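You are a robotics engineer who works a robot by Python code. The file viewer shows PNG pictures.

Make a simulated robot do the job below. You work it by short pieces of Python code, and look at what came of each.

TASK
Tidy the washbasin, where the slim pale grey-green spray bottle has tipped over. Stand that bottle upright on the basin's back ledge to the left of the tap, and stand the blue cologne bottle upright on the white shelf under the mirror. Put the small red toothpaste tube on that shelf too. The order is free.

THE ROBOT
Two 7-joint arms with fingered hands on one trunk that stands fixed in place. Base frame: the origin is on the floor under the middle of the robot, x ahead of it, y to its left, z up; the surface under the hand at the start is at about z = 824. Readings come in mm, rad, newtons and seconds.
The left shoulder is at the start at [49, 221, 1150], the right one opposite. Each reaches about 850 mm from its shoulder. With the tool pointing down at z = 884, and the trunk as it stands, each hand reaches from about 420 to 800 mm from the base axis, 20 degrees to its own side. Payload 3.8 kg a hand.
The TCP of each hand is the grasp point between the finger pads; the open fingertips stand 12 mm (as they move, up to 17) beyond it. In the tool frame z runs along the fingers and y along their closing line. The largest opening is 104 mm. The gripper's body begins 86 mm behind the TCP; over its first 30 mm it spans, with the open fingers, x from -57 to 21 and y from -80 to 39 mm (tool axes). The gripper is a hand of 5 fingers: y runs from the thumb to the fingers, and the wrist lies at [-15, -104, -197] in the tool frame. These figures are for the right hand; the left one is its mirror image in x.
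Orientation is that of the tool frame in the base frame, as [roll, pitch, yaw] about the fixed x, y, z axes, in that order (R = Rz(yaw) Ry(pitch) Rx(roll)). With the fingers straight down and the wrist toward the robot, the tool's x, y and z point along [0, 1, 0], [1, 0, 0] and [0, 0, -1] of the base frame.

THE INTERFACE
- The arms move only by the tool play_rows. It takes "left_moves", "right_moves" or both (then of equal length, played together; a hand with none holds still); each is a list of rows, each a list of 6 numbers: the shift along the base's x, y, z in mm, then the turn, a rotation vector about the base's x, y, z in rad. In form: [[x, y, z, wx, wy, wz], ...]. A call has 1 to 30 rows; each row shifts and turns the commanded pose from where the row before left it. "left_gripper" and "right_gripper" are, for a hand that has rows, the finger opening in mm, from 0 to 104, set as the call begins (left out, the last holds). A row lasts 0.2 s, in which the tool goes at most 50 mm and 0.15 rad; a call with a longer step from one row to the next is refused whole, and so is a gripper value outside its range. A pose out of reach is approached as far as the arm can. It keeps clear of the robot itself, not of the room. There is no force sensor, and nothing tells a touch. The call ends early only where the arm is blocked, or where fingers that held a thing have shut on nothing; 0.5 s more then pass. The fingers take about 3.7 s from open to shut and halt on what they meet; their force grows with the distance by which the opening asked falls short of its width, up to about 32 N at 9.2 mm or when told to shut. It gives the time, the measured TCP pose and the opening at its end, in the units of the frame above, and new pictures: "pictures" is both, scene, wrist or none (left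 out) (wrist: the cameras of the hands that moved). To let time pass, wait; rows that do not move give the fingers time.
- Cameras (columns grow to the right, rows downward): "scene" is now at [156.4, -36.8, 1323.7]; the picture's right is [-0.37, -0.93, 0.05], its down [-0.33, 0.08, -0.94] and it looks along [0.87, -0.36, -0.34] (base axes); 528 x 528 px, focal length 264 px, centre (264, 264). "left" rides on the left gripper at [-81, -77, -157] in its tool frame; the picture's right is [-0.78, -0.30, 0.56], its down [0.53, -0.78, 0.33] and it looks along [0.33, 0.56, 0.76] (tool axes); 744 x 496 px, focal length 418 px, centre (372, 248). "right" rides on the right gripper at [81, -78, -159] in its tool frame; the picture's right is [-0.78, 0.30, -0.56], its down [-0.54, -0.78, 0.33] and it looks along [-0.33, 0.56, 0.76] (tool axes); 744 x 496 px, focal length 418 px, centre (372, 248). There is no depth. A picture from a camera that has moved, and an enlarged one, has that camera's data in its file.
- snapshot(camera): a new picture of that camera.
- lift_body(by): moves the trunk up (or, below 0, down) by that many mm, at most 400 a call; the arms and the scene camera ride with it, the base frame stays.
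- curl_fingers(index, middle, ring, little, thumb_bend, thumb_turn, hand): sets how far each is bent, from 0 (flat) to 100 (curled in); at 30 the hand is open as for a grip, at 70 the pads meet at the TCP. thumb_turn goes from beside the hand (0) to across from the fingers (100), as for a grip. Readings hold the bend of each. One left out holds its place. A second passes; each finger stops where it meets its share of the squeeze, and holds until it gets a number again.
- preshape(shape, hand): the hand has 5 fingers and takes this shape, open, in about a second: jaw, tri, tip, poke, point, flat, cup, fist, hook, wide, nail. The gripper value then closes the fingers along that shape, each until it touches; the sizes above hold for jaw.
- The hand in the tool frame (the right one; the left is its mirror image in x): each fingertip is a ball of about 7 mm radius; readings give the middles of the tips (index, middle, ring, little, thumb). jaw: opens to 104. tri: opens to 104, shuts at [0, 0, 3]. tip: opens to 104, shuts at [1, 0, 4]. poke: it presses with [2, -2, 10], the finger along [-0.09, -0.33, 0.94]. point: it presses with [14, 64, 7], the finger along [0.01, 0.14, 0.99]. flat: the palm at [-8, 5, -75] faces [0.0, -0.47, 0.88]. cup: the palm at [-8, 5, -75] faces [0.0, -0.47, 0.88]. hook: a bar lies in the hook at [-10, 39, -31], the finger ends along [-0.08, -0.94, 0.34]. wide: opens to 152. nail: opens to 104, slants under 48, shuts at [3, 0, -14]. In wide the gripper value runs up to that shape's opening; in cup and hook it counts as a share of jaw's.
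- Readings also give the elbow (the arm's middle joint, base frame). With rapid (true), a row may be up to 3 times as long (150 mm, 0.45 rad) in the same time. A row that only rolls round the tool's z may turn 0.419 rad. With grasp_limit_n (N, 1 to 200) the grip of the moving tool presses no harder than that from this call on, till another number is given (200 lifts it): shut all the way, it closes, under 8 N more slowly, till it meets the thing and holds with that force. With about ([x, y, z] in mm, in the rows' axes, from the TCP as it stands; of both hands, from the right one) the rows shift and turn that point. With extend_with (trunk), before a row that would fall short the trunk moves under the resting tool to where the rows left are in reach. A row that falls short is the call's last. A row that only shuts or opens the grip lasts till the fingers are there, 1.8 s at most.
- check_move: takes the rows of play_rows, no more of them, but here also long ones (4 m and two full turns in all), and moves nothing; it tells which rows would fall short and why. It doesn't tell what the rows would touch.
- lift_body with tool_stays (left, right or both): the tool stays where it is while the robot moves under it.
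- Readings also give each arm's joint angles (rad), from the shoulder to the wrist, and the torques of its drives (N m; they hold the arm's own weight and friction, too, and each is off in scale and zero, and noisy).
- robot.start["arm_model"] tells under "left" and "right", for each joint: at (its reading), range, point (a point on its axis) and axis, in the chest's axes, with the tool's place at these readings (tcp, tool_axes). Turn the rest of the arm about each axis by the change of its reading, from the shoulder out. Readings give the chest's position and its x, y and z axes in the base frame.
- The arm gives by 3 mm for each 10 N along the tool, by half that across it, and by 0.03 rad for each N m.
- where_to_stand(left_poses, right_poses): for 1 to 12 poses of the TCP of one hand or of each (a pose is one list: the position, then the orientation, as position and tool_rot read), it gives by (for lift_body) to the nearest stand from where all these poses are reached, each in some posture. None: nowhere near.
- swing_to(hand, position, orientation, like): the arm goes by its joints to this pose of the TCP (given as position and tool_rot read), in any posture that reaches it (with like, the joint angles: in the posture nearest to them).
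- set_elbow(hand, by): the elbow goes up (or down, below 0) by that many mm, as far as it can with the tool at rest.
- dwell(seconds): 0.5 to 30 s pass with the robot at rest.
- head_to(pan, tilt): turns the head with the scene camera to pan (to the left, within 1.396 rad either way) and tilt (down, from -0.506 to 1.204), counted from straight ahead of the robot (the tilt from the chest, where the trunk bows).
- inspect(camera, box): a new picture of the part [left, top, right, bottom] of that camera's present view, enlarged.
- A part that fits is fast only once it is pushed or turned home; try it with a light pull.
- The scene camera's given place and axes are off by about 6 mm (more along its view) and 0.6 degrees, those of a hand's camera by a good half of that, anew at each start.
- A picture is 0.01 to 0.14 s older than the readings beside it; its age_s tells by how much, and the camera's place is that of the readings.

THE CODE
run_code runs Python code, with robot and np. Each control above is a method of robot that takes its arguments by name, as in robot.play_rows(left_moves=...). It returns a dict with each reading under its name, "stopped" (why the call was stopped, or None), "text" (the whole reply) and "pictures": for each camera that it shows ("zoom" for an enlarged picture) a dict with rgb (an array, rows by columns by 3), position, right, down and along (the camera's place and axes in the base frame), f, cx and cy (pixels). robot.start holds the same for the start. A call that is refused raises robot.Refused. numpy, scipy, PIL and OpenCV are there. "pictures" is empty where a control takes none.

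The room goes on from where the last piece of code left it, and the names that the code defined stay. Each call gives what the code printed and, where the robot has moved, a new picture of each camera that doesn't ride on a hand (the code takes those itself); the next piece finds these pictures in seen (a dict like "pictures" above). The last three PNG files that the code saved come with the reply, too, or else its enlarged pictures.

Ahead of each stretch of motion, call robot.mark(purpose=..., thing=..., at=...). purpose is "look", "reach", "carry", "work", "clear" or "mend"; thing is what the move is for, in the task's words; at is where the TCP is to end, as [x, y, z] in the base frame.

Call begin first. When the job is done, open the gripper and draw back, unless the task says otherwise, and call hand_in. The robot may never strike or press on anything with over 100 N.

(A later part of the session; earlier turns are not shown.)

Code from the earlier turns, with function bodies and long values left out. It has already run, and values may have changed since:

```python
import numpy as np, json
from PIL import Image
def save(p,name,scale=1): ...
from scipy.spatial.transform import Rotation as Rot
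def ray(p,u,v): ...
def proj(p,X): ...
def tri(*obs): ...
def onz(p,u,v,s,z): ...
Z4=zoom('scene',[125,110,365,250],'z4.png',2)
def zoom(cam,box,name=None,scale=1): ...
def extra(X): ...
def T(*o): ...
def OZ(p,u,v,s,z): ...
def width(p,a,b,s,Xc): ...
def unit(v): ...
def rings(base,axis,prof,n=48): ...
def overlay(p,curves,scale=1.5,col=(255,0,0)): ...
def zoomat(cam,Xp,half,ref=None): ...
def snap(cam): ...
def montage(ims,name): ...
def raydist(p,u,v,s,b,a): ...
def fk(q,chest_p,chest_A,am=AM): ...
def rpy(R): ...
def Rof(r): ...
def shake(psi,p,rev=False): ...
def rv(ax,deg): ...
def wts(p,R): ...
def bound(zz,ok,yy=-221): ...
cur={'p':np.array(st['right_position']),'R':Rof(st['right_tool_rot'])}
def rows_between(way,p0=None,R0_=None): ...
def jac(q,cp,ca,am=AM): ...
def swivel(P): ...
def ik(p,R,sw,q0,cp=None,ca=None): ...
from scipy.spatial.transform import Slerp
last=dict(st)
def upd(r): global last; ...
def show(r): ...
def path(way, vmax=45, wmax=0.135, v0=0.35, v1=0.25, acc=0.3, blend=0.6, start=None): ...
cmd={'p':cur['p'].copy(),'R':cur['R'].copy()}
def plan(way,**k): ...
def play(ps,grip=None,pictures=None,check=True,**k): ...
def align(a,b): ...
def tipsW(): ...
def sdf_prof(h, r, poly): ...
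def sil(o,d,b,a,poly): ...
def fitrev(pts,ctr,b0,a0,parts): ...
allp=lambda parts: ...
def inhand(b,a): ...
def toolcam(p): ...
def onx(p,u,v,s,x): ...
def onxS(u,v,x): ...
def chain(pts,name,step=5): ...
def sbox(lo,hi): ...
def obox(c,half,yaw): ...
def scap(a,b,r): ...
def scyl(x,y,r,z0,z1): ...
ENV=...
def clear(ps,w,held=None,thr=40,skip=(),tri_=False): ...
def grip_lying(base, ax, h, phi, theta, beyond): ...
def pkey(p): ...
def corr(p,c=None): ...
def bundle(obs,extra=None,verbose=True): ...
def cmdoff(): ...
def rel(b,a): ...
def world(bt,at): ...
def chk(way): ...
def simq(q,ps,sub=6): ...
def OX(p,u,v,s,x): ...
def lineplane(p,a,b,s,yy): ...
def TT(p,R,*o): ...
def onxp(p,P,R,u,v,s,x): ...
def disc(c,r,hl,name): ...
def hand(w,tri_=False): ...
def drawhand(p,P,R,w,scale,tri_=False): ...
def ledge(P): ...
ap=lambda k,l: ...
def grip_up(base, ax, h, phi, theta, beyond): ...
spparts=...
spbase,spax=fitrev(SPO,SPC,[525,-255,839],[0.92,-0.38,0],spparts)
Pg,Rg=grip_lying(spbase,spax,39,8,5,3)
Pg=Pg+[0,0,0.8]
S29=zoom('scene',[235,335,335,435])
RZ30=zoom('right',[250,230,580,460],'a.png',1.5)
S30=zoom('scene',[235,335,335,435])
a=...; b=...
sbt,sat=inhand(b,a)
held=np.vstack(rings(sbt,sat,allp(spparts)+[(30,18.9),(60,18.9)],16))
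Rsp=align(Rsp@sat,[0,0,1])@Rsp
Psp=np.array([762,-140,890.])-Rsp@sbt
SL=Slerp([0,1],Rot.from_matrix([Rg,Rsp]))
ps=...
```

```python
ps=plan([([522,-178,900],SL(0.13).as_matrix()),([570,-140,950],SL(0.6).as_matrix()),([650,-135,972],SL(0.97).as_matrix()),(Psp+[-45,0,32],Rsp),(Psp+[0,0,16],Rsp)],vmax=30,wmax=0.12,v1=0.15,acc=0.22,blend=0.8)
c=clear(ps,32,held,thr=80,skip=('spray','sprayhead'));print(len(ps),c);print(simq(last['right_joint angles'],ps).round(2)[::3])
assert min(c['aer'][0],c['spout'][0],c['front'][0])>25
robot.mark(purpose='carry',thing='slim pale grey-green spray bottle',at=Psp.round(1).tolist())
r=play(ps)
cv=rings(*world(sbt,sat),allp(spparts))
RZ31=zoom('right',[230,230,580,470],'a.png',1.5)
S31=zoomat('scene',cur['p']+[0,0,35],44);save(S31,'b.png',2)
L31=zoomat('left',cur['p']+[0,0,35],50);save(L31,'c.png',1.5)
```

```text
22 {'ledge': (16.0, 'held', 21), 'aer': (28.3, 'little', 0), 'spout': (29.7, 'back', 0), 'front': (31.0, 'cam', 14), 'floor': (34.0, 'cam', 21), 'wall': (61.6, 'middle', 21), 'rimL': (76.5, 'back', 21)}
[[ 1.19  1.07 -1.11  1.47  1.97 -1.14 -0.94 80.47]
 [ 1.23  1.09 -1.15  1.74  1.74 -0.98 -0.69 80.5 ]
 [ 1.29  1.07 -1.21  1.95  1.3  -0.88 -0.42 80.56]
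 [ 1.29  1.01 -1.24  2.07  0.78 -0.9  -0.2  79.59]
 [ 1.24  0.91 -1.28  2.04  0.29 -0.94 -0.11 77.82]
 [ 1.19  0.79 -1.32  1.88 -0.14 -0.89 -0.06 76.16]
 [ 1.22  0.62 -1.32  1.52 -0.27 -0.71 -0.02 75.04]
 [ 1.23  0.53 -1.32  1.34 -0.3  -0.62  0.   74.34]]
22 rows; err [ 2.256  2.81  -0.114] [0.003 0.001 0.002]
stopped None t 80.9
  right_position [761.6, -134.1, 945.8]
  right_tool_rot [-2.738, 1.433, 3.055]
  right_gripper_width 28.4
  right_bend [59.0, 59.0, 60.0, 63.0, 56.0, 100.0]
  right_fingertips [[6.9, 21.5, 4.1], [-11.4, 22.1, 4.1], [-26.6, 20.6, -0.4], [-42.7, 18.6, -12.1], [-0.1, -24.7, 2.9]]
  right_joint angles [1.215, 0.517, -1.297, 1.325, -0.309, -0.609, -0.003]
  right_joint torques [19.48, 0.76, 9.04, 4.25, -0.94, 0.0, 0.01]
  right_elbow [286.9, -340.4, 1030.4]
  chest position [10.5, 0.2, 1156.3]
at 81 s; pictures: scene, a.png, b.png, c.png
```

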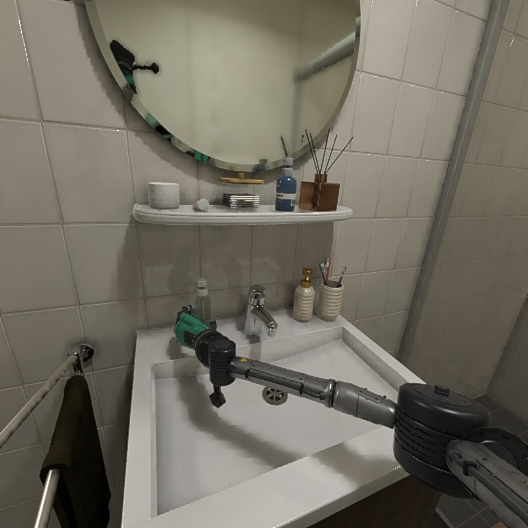

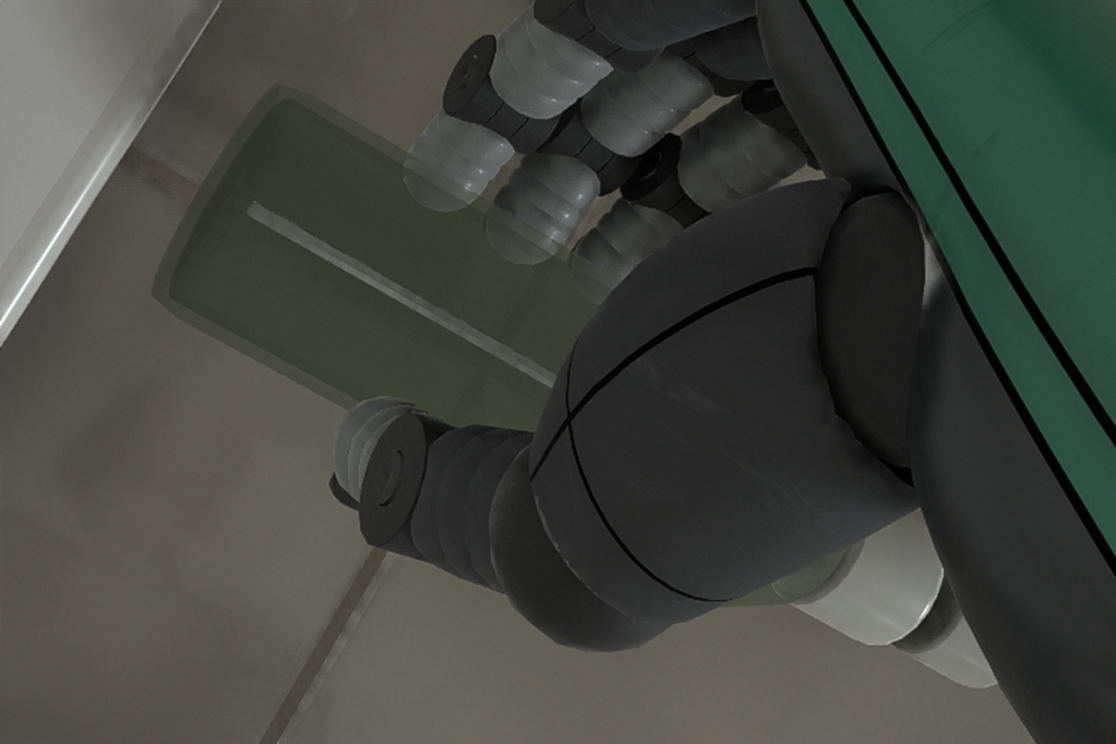

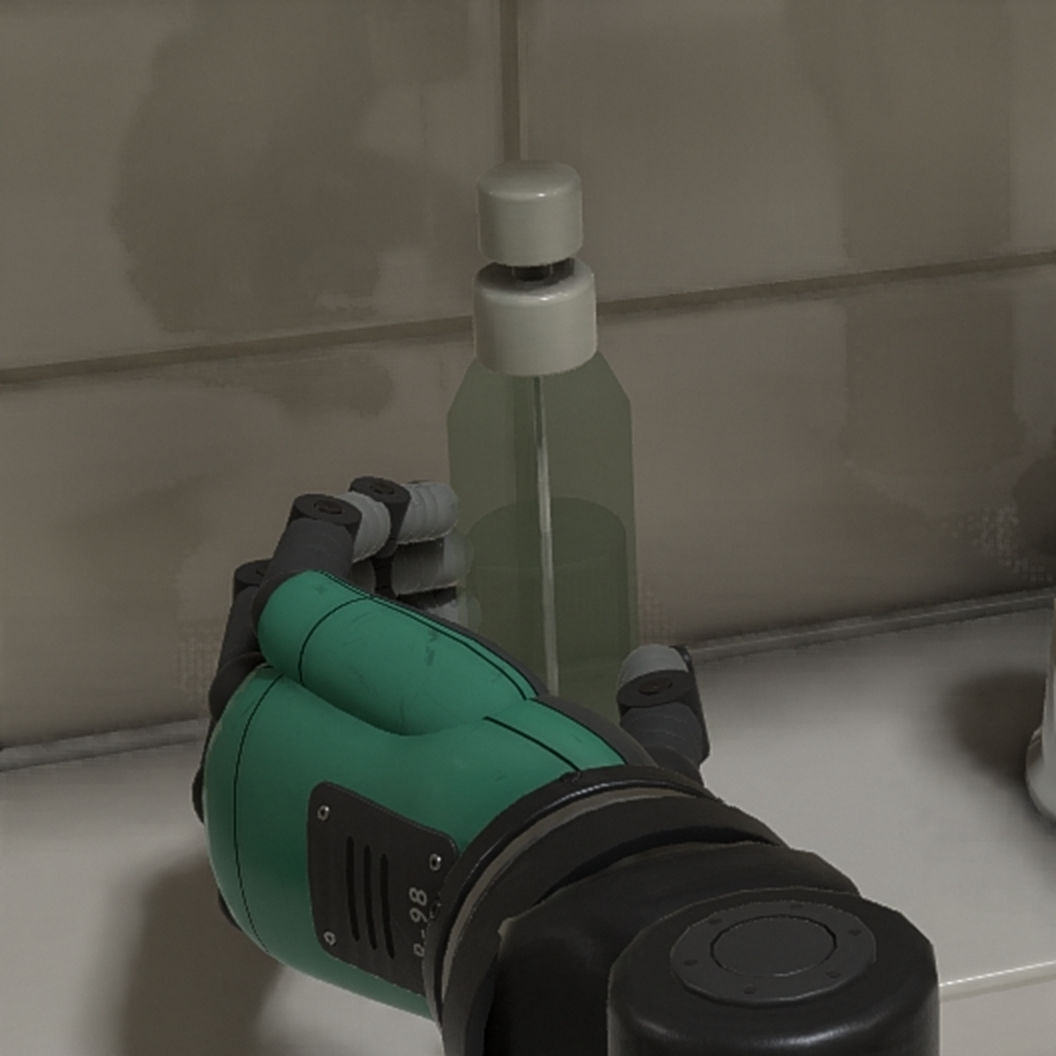

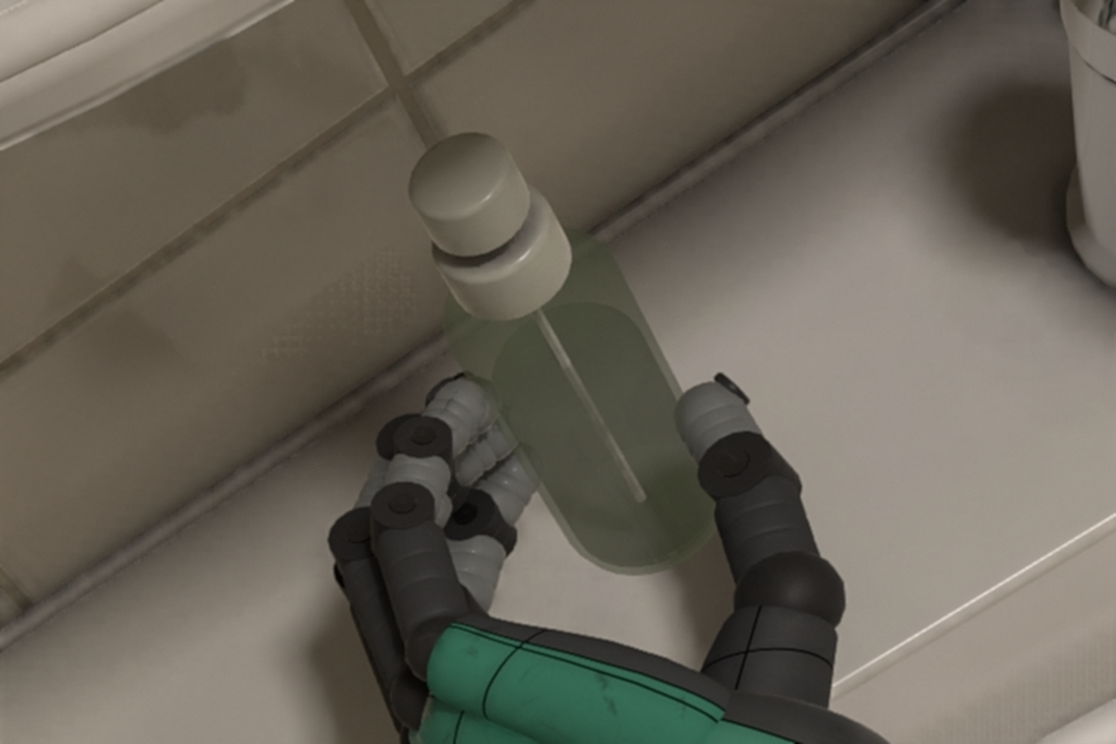

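```python
b,a=fitrev([(S31,2,'body',[(447,415),(630,405),(638,620),(449,470)]),(S31,2,'cap',[(478,215),(581,215),(530,160)]),(S31,2,'collar',[(474,325),(596,320)]),
 (RZ31,1.5,'body',[(279,83),(151,292),(208,182),(380,140),(560,249),(240,350),(330,398)]),(RZ31,1.5,'collar',[(835,629),(880,645)]),(RZ31,1.5,'cap',[(940,674),(985,688)]),
 (L31,1.5,'body',[(450,350),(545,500),(640,575),(660,345),(612,258)]),(L31,1.5,'cap',[(408,190),(465,132),(520,172)])],
 [(RZ31,1.5,7,251,208),(L31,1.5,7,640,498),(L31,1.5,153.5,460,177),(S31,2,153.5,529,179)],*world(sbt,sat),spparts)
sbt,sat=inhand(b,a);print(sbt,sat,np.degrees(np.arccos(a[2])))
print('ledge edge from hand camera',OX(RZ31,100,190,1.5,704.5),OX(RZ31,200,30,1.5,704.5),corr(RZ31)['position'])
```

```text
base [ 762.421 -139.003  906.602] axis [0.021 0.019 1.   ] res [-0.2 -0.1 -0.3  0.1 -0.4 -0.   0.7 -0.1  0.3 -0.   0.9 -0.2 -1.4 -1.6  0.3  0.3  1.1  0.6  1.1  0.8  1.3  1.1  0.4 -1.2 -1.7  1.1  0.2 -1.1  0.2  1.4 -0.8
  1.5  0.1  0.9  0.8  0.3  0.6 -0.2 -0.2 -0.4]
[38.656 -1.83   7.973] [-0.993 -0.027 -0.117] 1.62068418290144
ledge edge from hand camera [ 704.5 -142.7  890.3] [ 704.5 -123.9  890.1] [ 570.218 -129.553  885.658]
at 81 s; pictures: none, as the robot has not moved
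```

```python
Rf=align(unit(a*[0.6,0.6,1]),[0,0,1])@cmd['R'];P0_=cmd['p'].copy();SL=Slerp([0,1],Rot.from_matrix([cmd['R'],Rf]))
ps=[(P0_+[0,0,-d],SL(min(1,d/12)).as_matrix()) for d in (3.5,8,12,14.5,16,17)]
robot.mark(purpose='carry',thing='slim pale grey-green spray bottle',at=ps[-1][0].round(1).tolist())
r=play(ps)
RZ32=zoom('right',[230,230,580,470],'a.png',1.5)
S32=zoom('scene',[159,263,247,351],'b.png',2)
L32=zoomat('left',[762,-139,965],50);save(L32,'c.png',1.5)
```

```text
6 rows; err [1.256 1.11  0.886] [-0.004  0.004  0.001]
stopped None t 82.6
  right_position [760.6, -135.8, 929.8]
  right_tool_rot [-2.78, 1.442, 3.012]
  right_gripper_width 28.4
  right_bend [59.0, 59.0, 60.0, 64.0, 56.0, 100.0]
  right_fingertips [[6.9, 21.5, 4.1], [-11.4, 22.1, 4.1], [-26.6, 20.6, -0.4], [-41.7, 17.9, -13.5], [-0.1, -24.7, 2.9]]
  right_joint angles [1.19, 0.508, -1.307, 1.299, -0.394, -0.595, 0.077]
  right_joint torques [17.7, 0.44, 8.34, 3.58, -0.7, 0.0, 0.07]
  right_elbow [286.0, -337.3, 1025.9]
  chest position [10.0, 0.5, 1155.9]
at 83 s; pictures: scene, a.png, b.png, c.png
```

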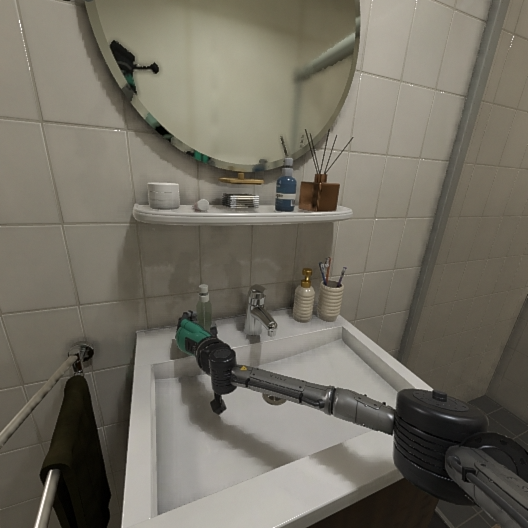

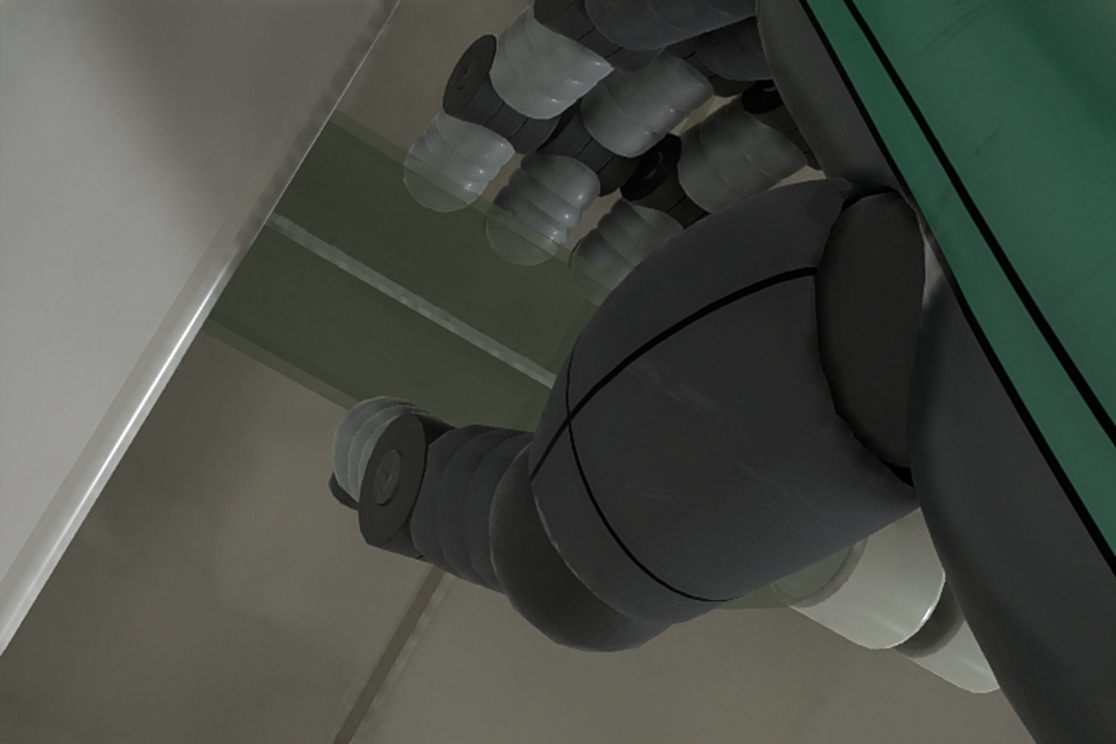

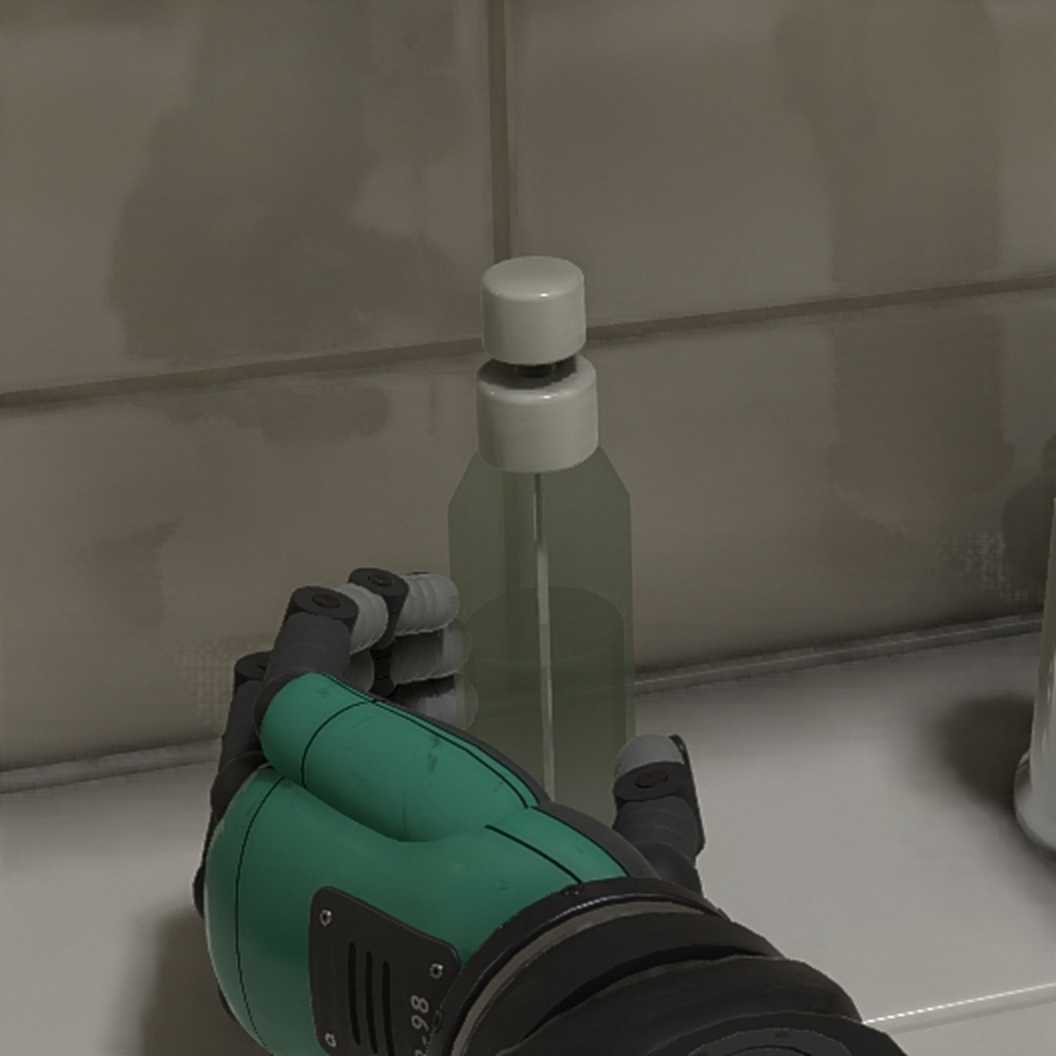

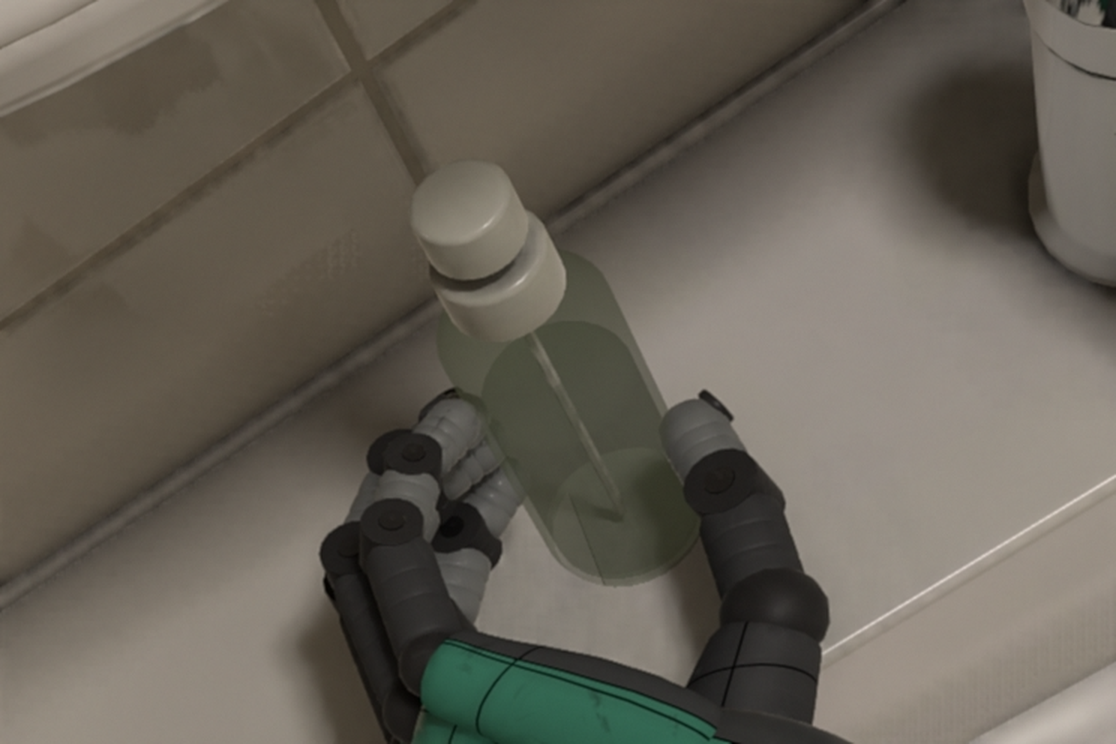

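```python
Pf=cmd['p'].copy();back=unit(Rf[:,2]*[1,1,0]);Pend=np.array([590,-130,1030.])
robot.mark(purpose='clear',thing='slim pale grey-green spray bottle',at=Pend.tolist())
r=play([(Pf,Rf)],grip=70)
L33=zoomat('left',[762,-139,965],50);save(L33,'c.png',1.5)
ENV['spray']=scyl(762,-139.5,19,890,1045);ENV.pop('sprayhead')
ps=plan([(Pf-65*back+[0,0,18],Rf),(Pend,Rf)],vmax=30,v0=0.25,v1=0.25,acc=0.25,blend=0.5)
print(len(ps),clear(ps,70,thr=70),chk(ps));print(simq(last['right_joint angles'],ps).round(2)[::2])
```

```text
1 rows; err [1.356 1.21  0.686] [-0.004  0.004  0.001]
stopped None t 84.1
  right_position [760.7, -135.7, 929.6]
  right_tool_rot [-2.78, 1.442, 3.012]
  right_gripper_width 70.0
  right_bend [43.0, 43.0, 43.0, 43.0, 43.0, 99.0]
  right_fingertips [[6.0, 41.4, 4.8], [-11.4, 42.5, 4.0], [-27.0, 41.2, -0.4], [-43.0, 43.4, -13.3], [-0.3, -43.2, 2.8]]
  right_joint angles [1.19, 0.508, -1.309, 1.299, -0.393, -0.595, 0.077]
  right_joint torques [17.92, 0.44, 8.19, 3.69, -0.69, -0.03, 0.1]
  right_elbow [286.0, -337.3, 1025.9]
  chest position [10.1, 0.4, 1155.8]
10 {'spray': (15.2, 'thumb', 0), 'floor': (16.1, 'cam', 0), 'ledge': (24.9, 'indexDIP', 0), 'front': (33.7, 'cam', 6), 'rimL': (57.8, 'indexPIP', 2), 'wall': (59.1, 'middle', 0)} every row is in reach
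[[ 1.19  0.53 -1.31  1.35 -0.39 -0.62  0.07 73.39]
 [ 1.17  0.57 -1.32  1.51 -0.35 -0.74  0.03 73.21]
 [ 1.17  0.68 -1.32  1.77 -0.29 -0.89 -0.03 73.61]
 [ 1.18  0.8  -1.3   2.01 -0.21 -1.01 -0.09 74.67]
 [ 1.19  0.87 -1.28  2.15 -0.16 -1.08 -0.11 75.35]]
at 84 s; pictures: scene, c.png
```

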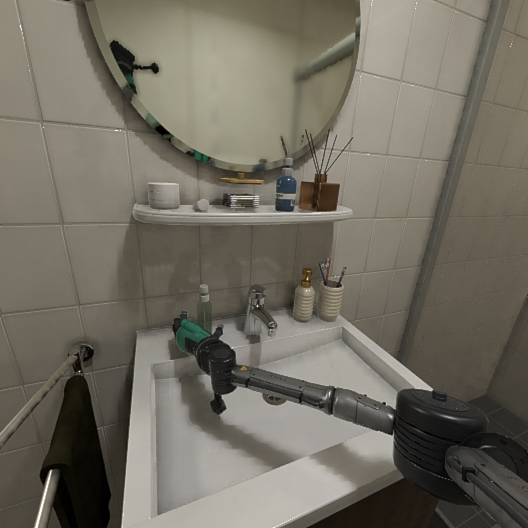

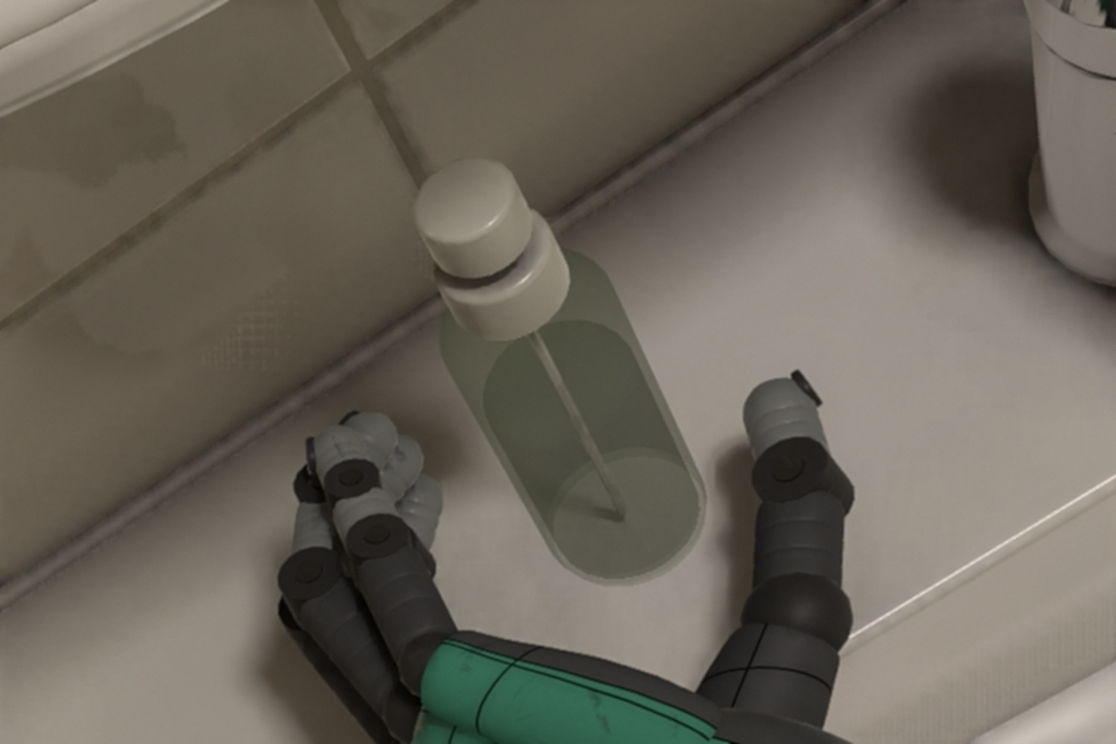

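```python
Pend=np.array([580,-125,1045.])
ps=plan([(Pf-65*back+[0,0,24],Rf),(Pend,Rf)],vmax=28,v0=0.25,v1=0.25,acc=0.25,blend=0.5)
print(clear(ps,70,thr=70))
robot.mark(purpose='clear',thing='slim pale grey-green spray bottle',at=Pend.tolist())
r=play(ps)
SF=zoom('scene',[120,110,370,360],'a.png',2)
LF=zoom('left',[370,0,744,250],'b.png',1.5)
SF2=zoom('scene',[125,110,365,250])
montage([Image.fromarray(Z4['rgb']).crop((0,120,528,400)).resize((792,420)),Image.fromarray(SF2['rgb']).crop((0,120,528,400)).resize((792,420))],'c.png')
```

```text
{'spray': (15.1, 'thumb', 0), 'floor': (16.5, 'cam', 0), 'ledge': (25.3, 'indexDIP', 0), 'front': (38.4, 'cam', 6), 'wall': (58.5, 'middle', 0), 'rimL': (60.7, 'indexPIP', 2), 'tap': (69.9, 'thumb', 0)}
11 rows; err [ 1.  -2.1 -0.4] [-0.003  0.002  0.002]
stopped None t 86.7
  right_position [581.0, -127.1, 1044.6]
  right_tool_rot [-2.785, 1.444, 3.008]
  right_gripper_width 69.9
  right_bend [43.0, 43.0, 43.0, 43.0, 43.0, 99.0]
  right_fingertips [[6.0, 41.4, 4.8], [-11.4, 42.5, 4.0], [-27.1, 42.9, -0.2], [-41.9, 44.7, -13.0], [-0.3, -43.2, 2.8]]
  right_joint angles [1.211, 0.883, -1.262, 2.215, -0.106, -1.131, -0.148]
  right_joint torques [12.6, 1.18, 8.52, 2.78, -1.17, 0.13, 0.07]
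  right_elbow [236.4, -428.1, 1058.1]
  chest position [11.2, 0.3, 1155.7]
at 87 s; pictures: scene, a.png, b.png, c.png
```

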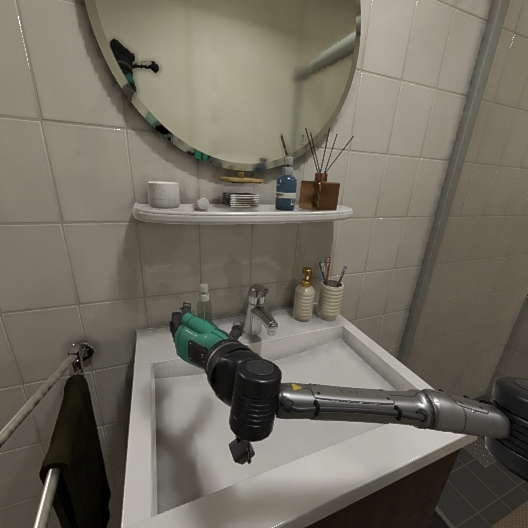

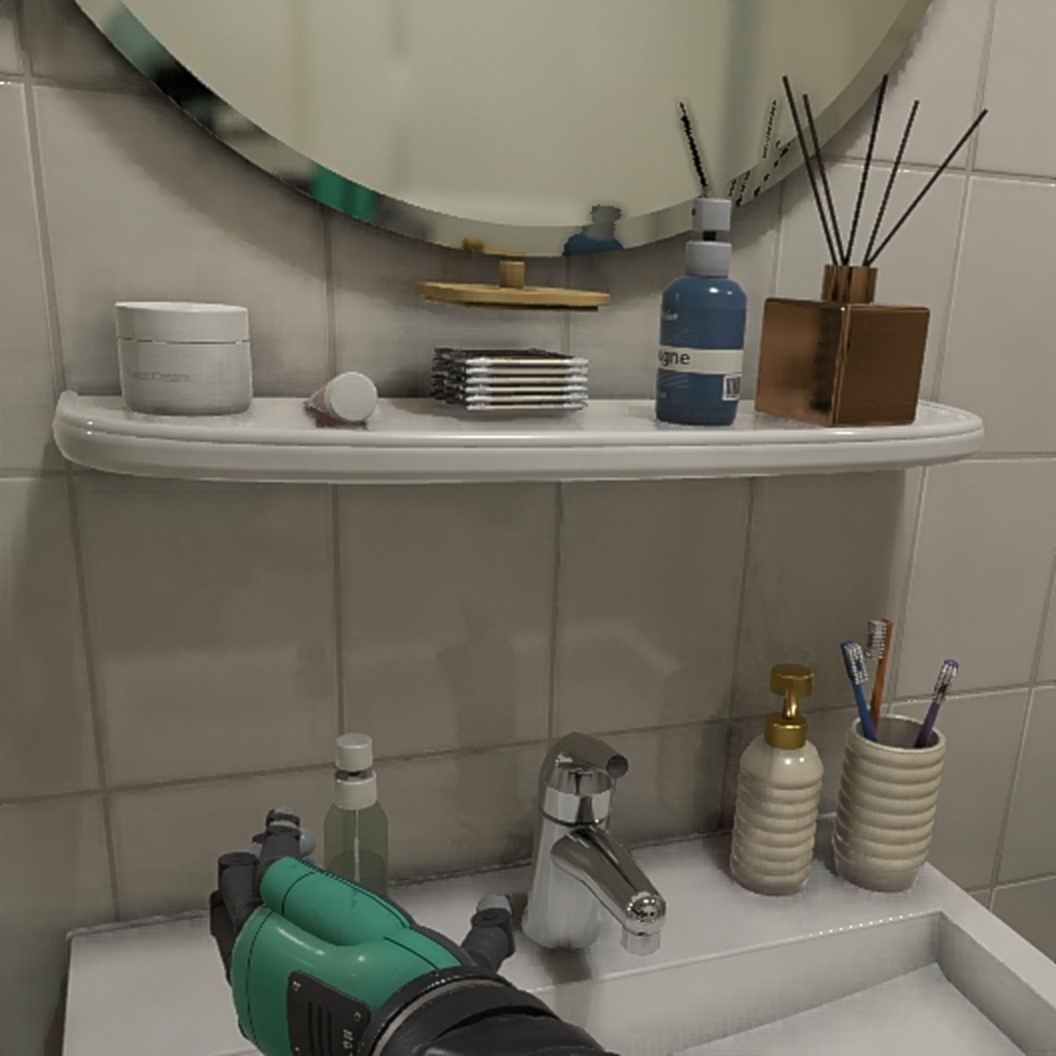

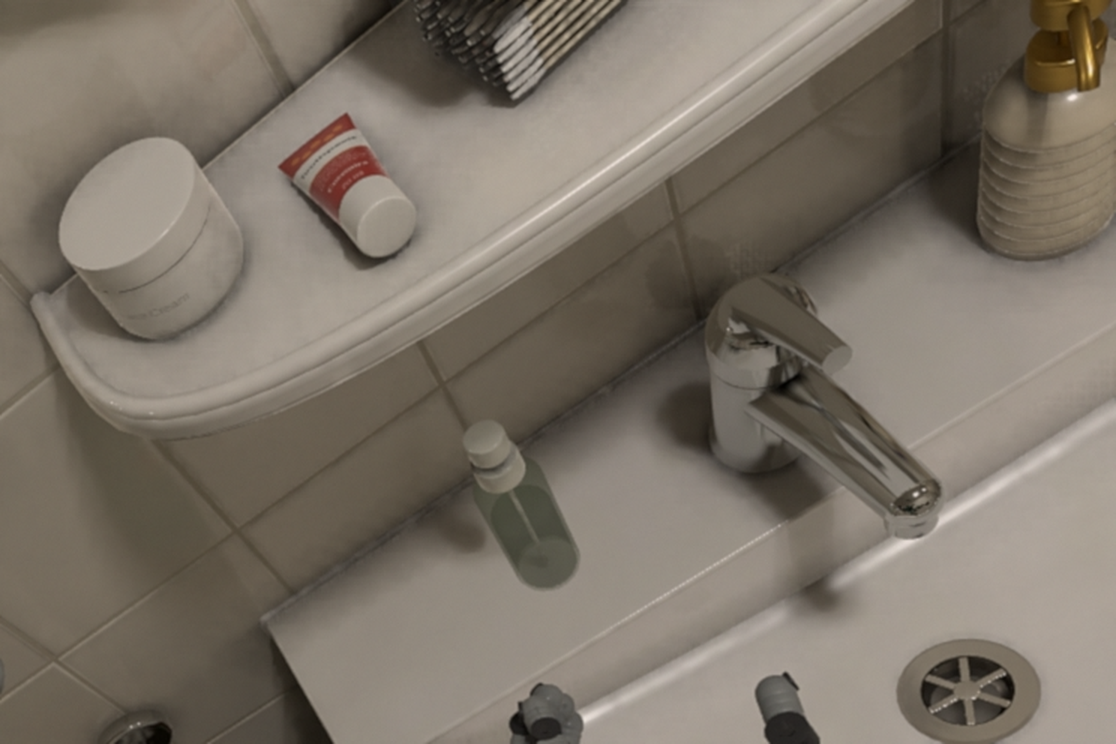

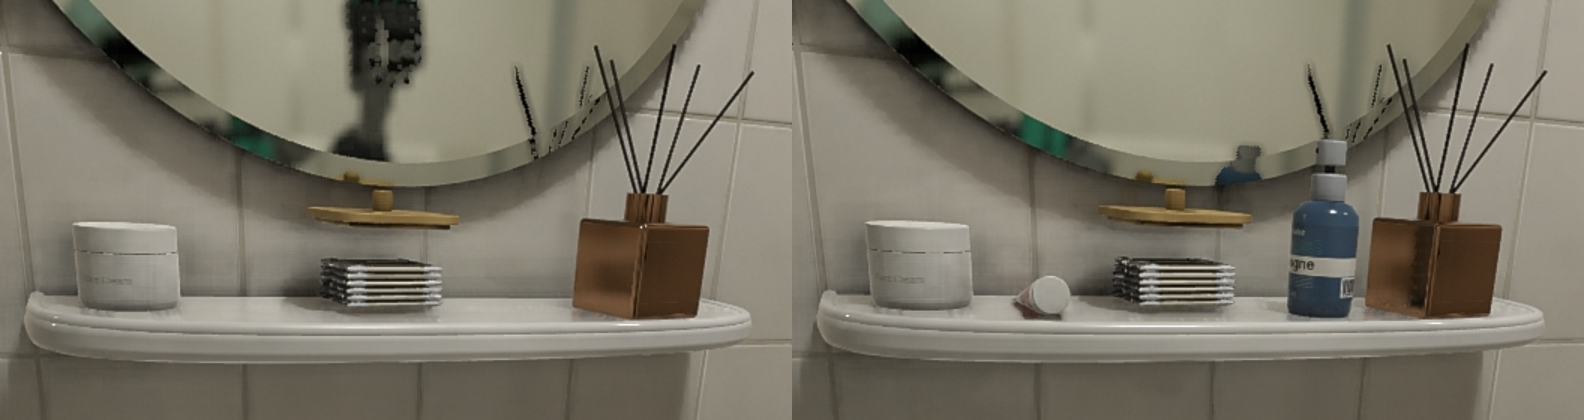

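Request:
hand_in()

```text
Handed in.
```

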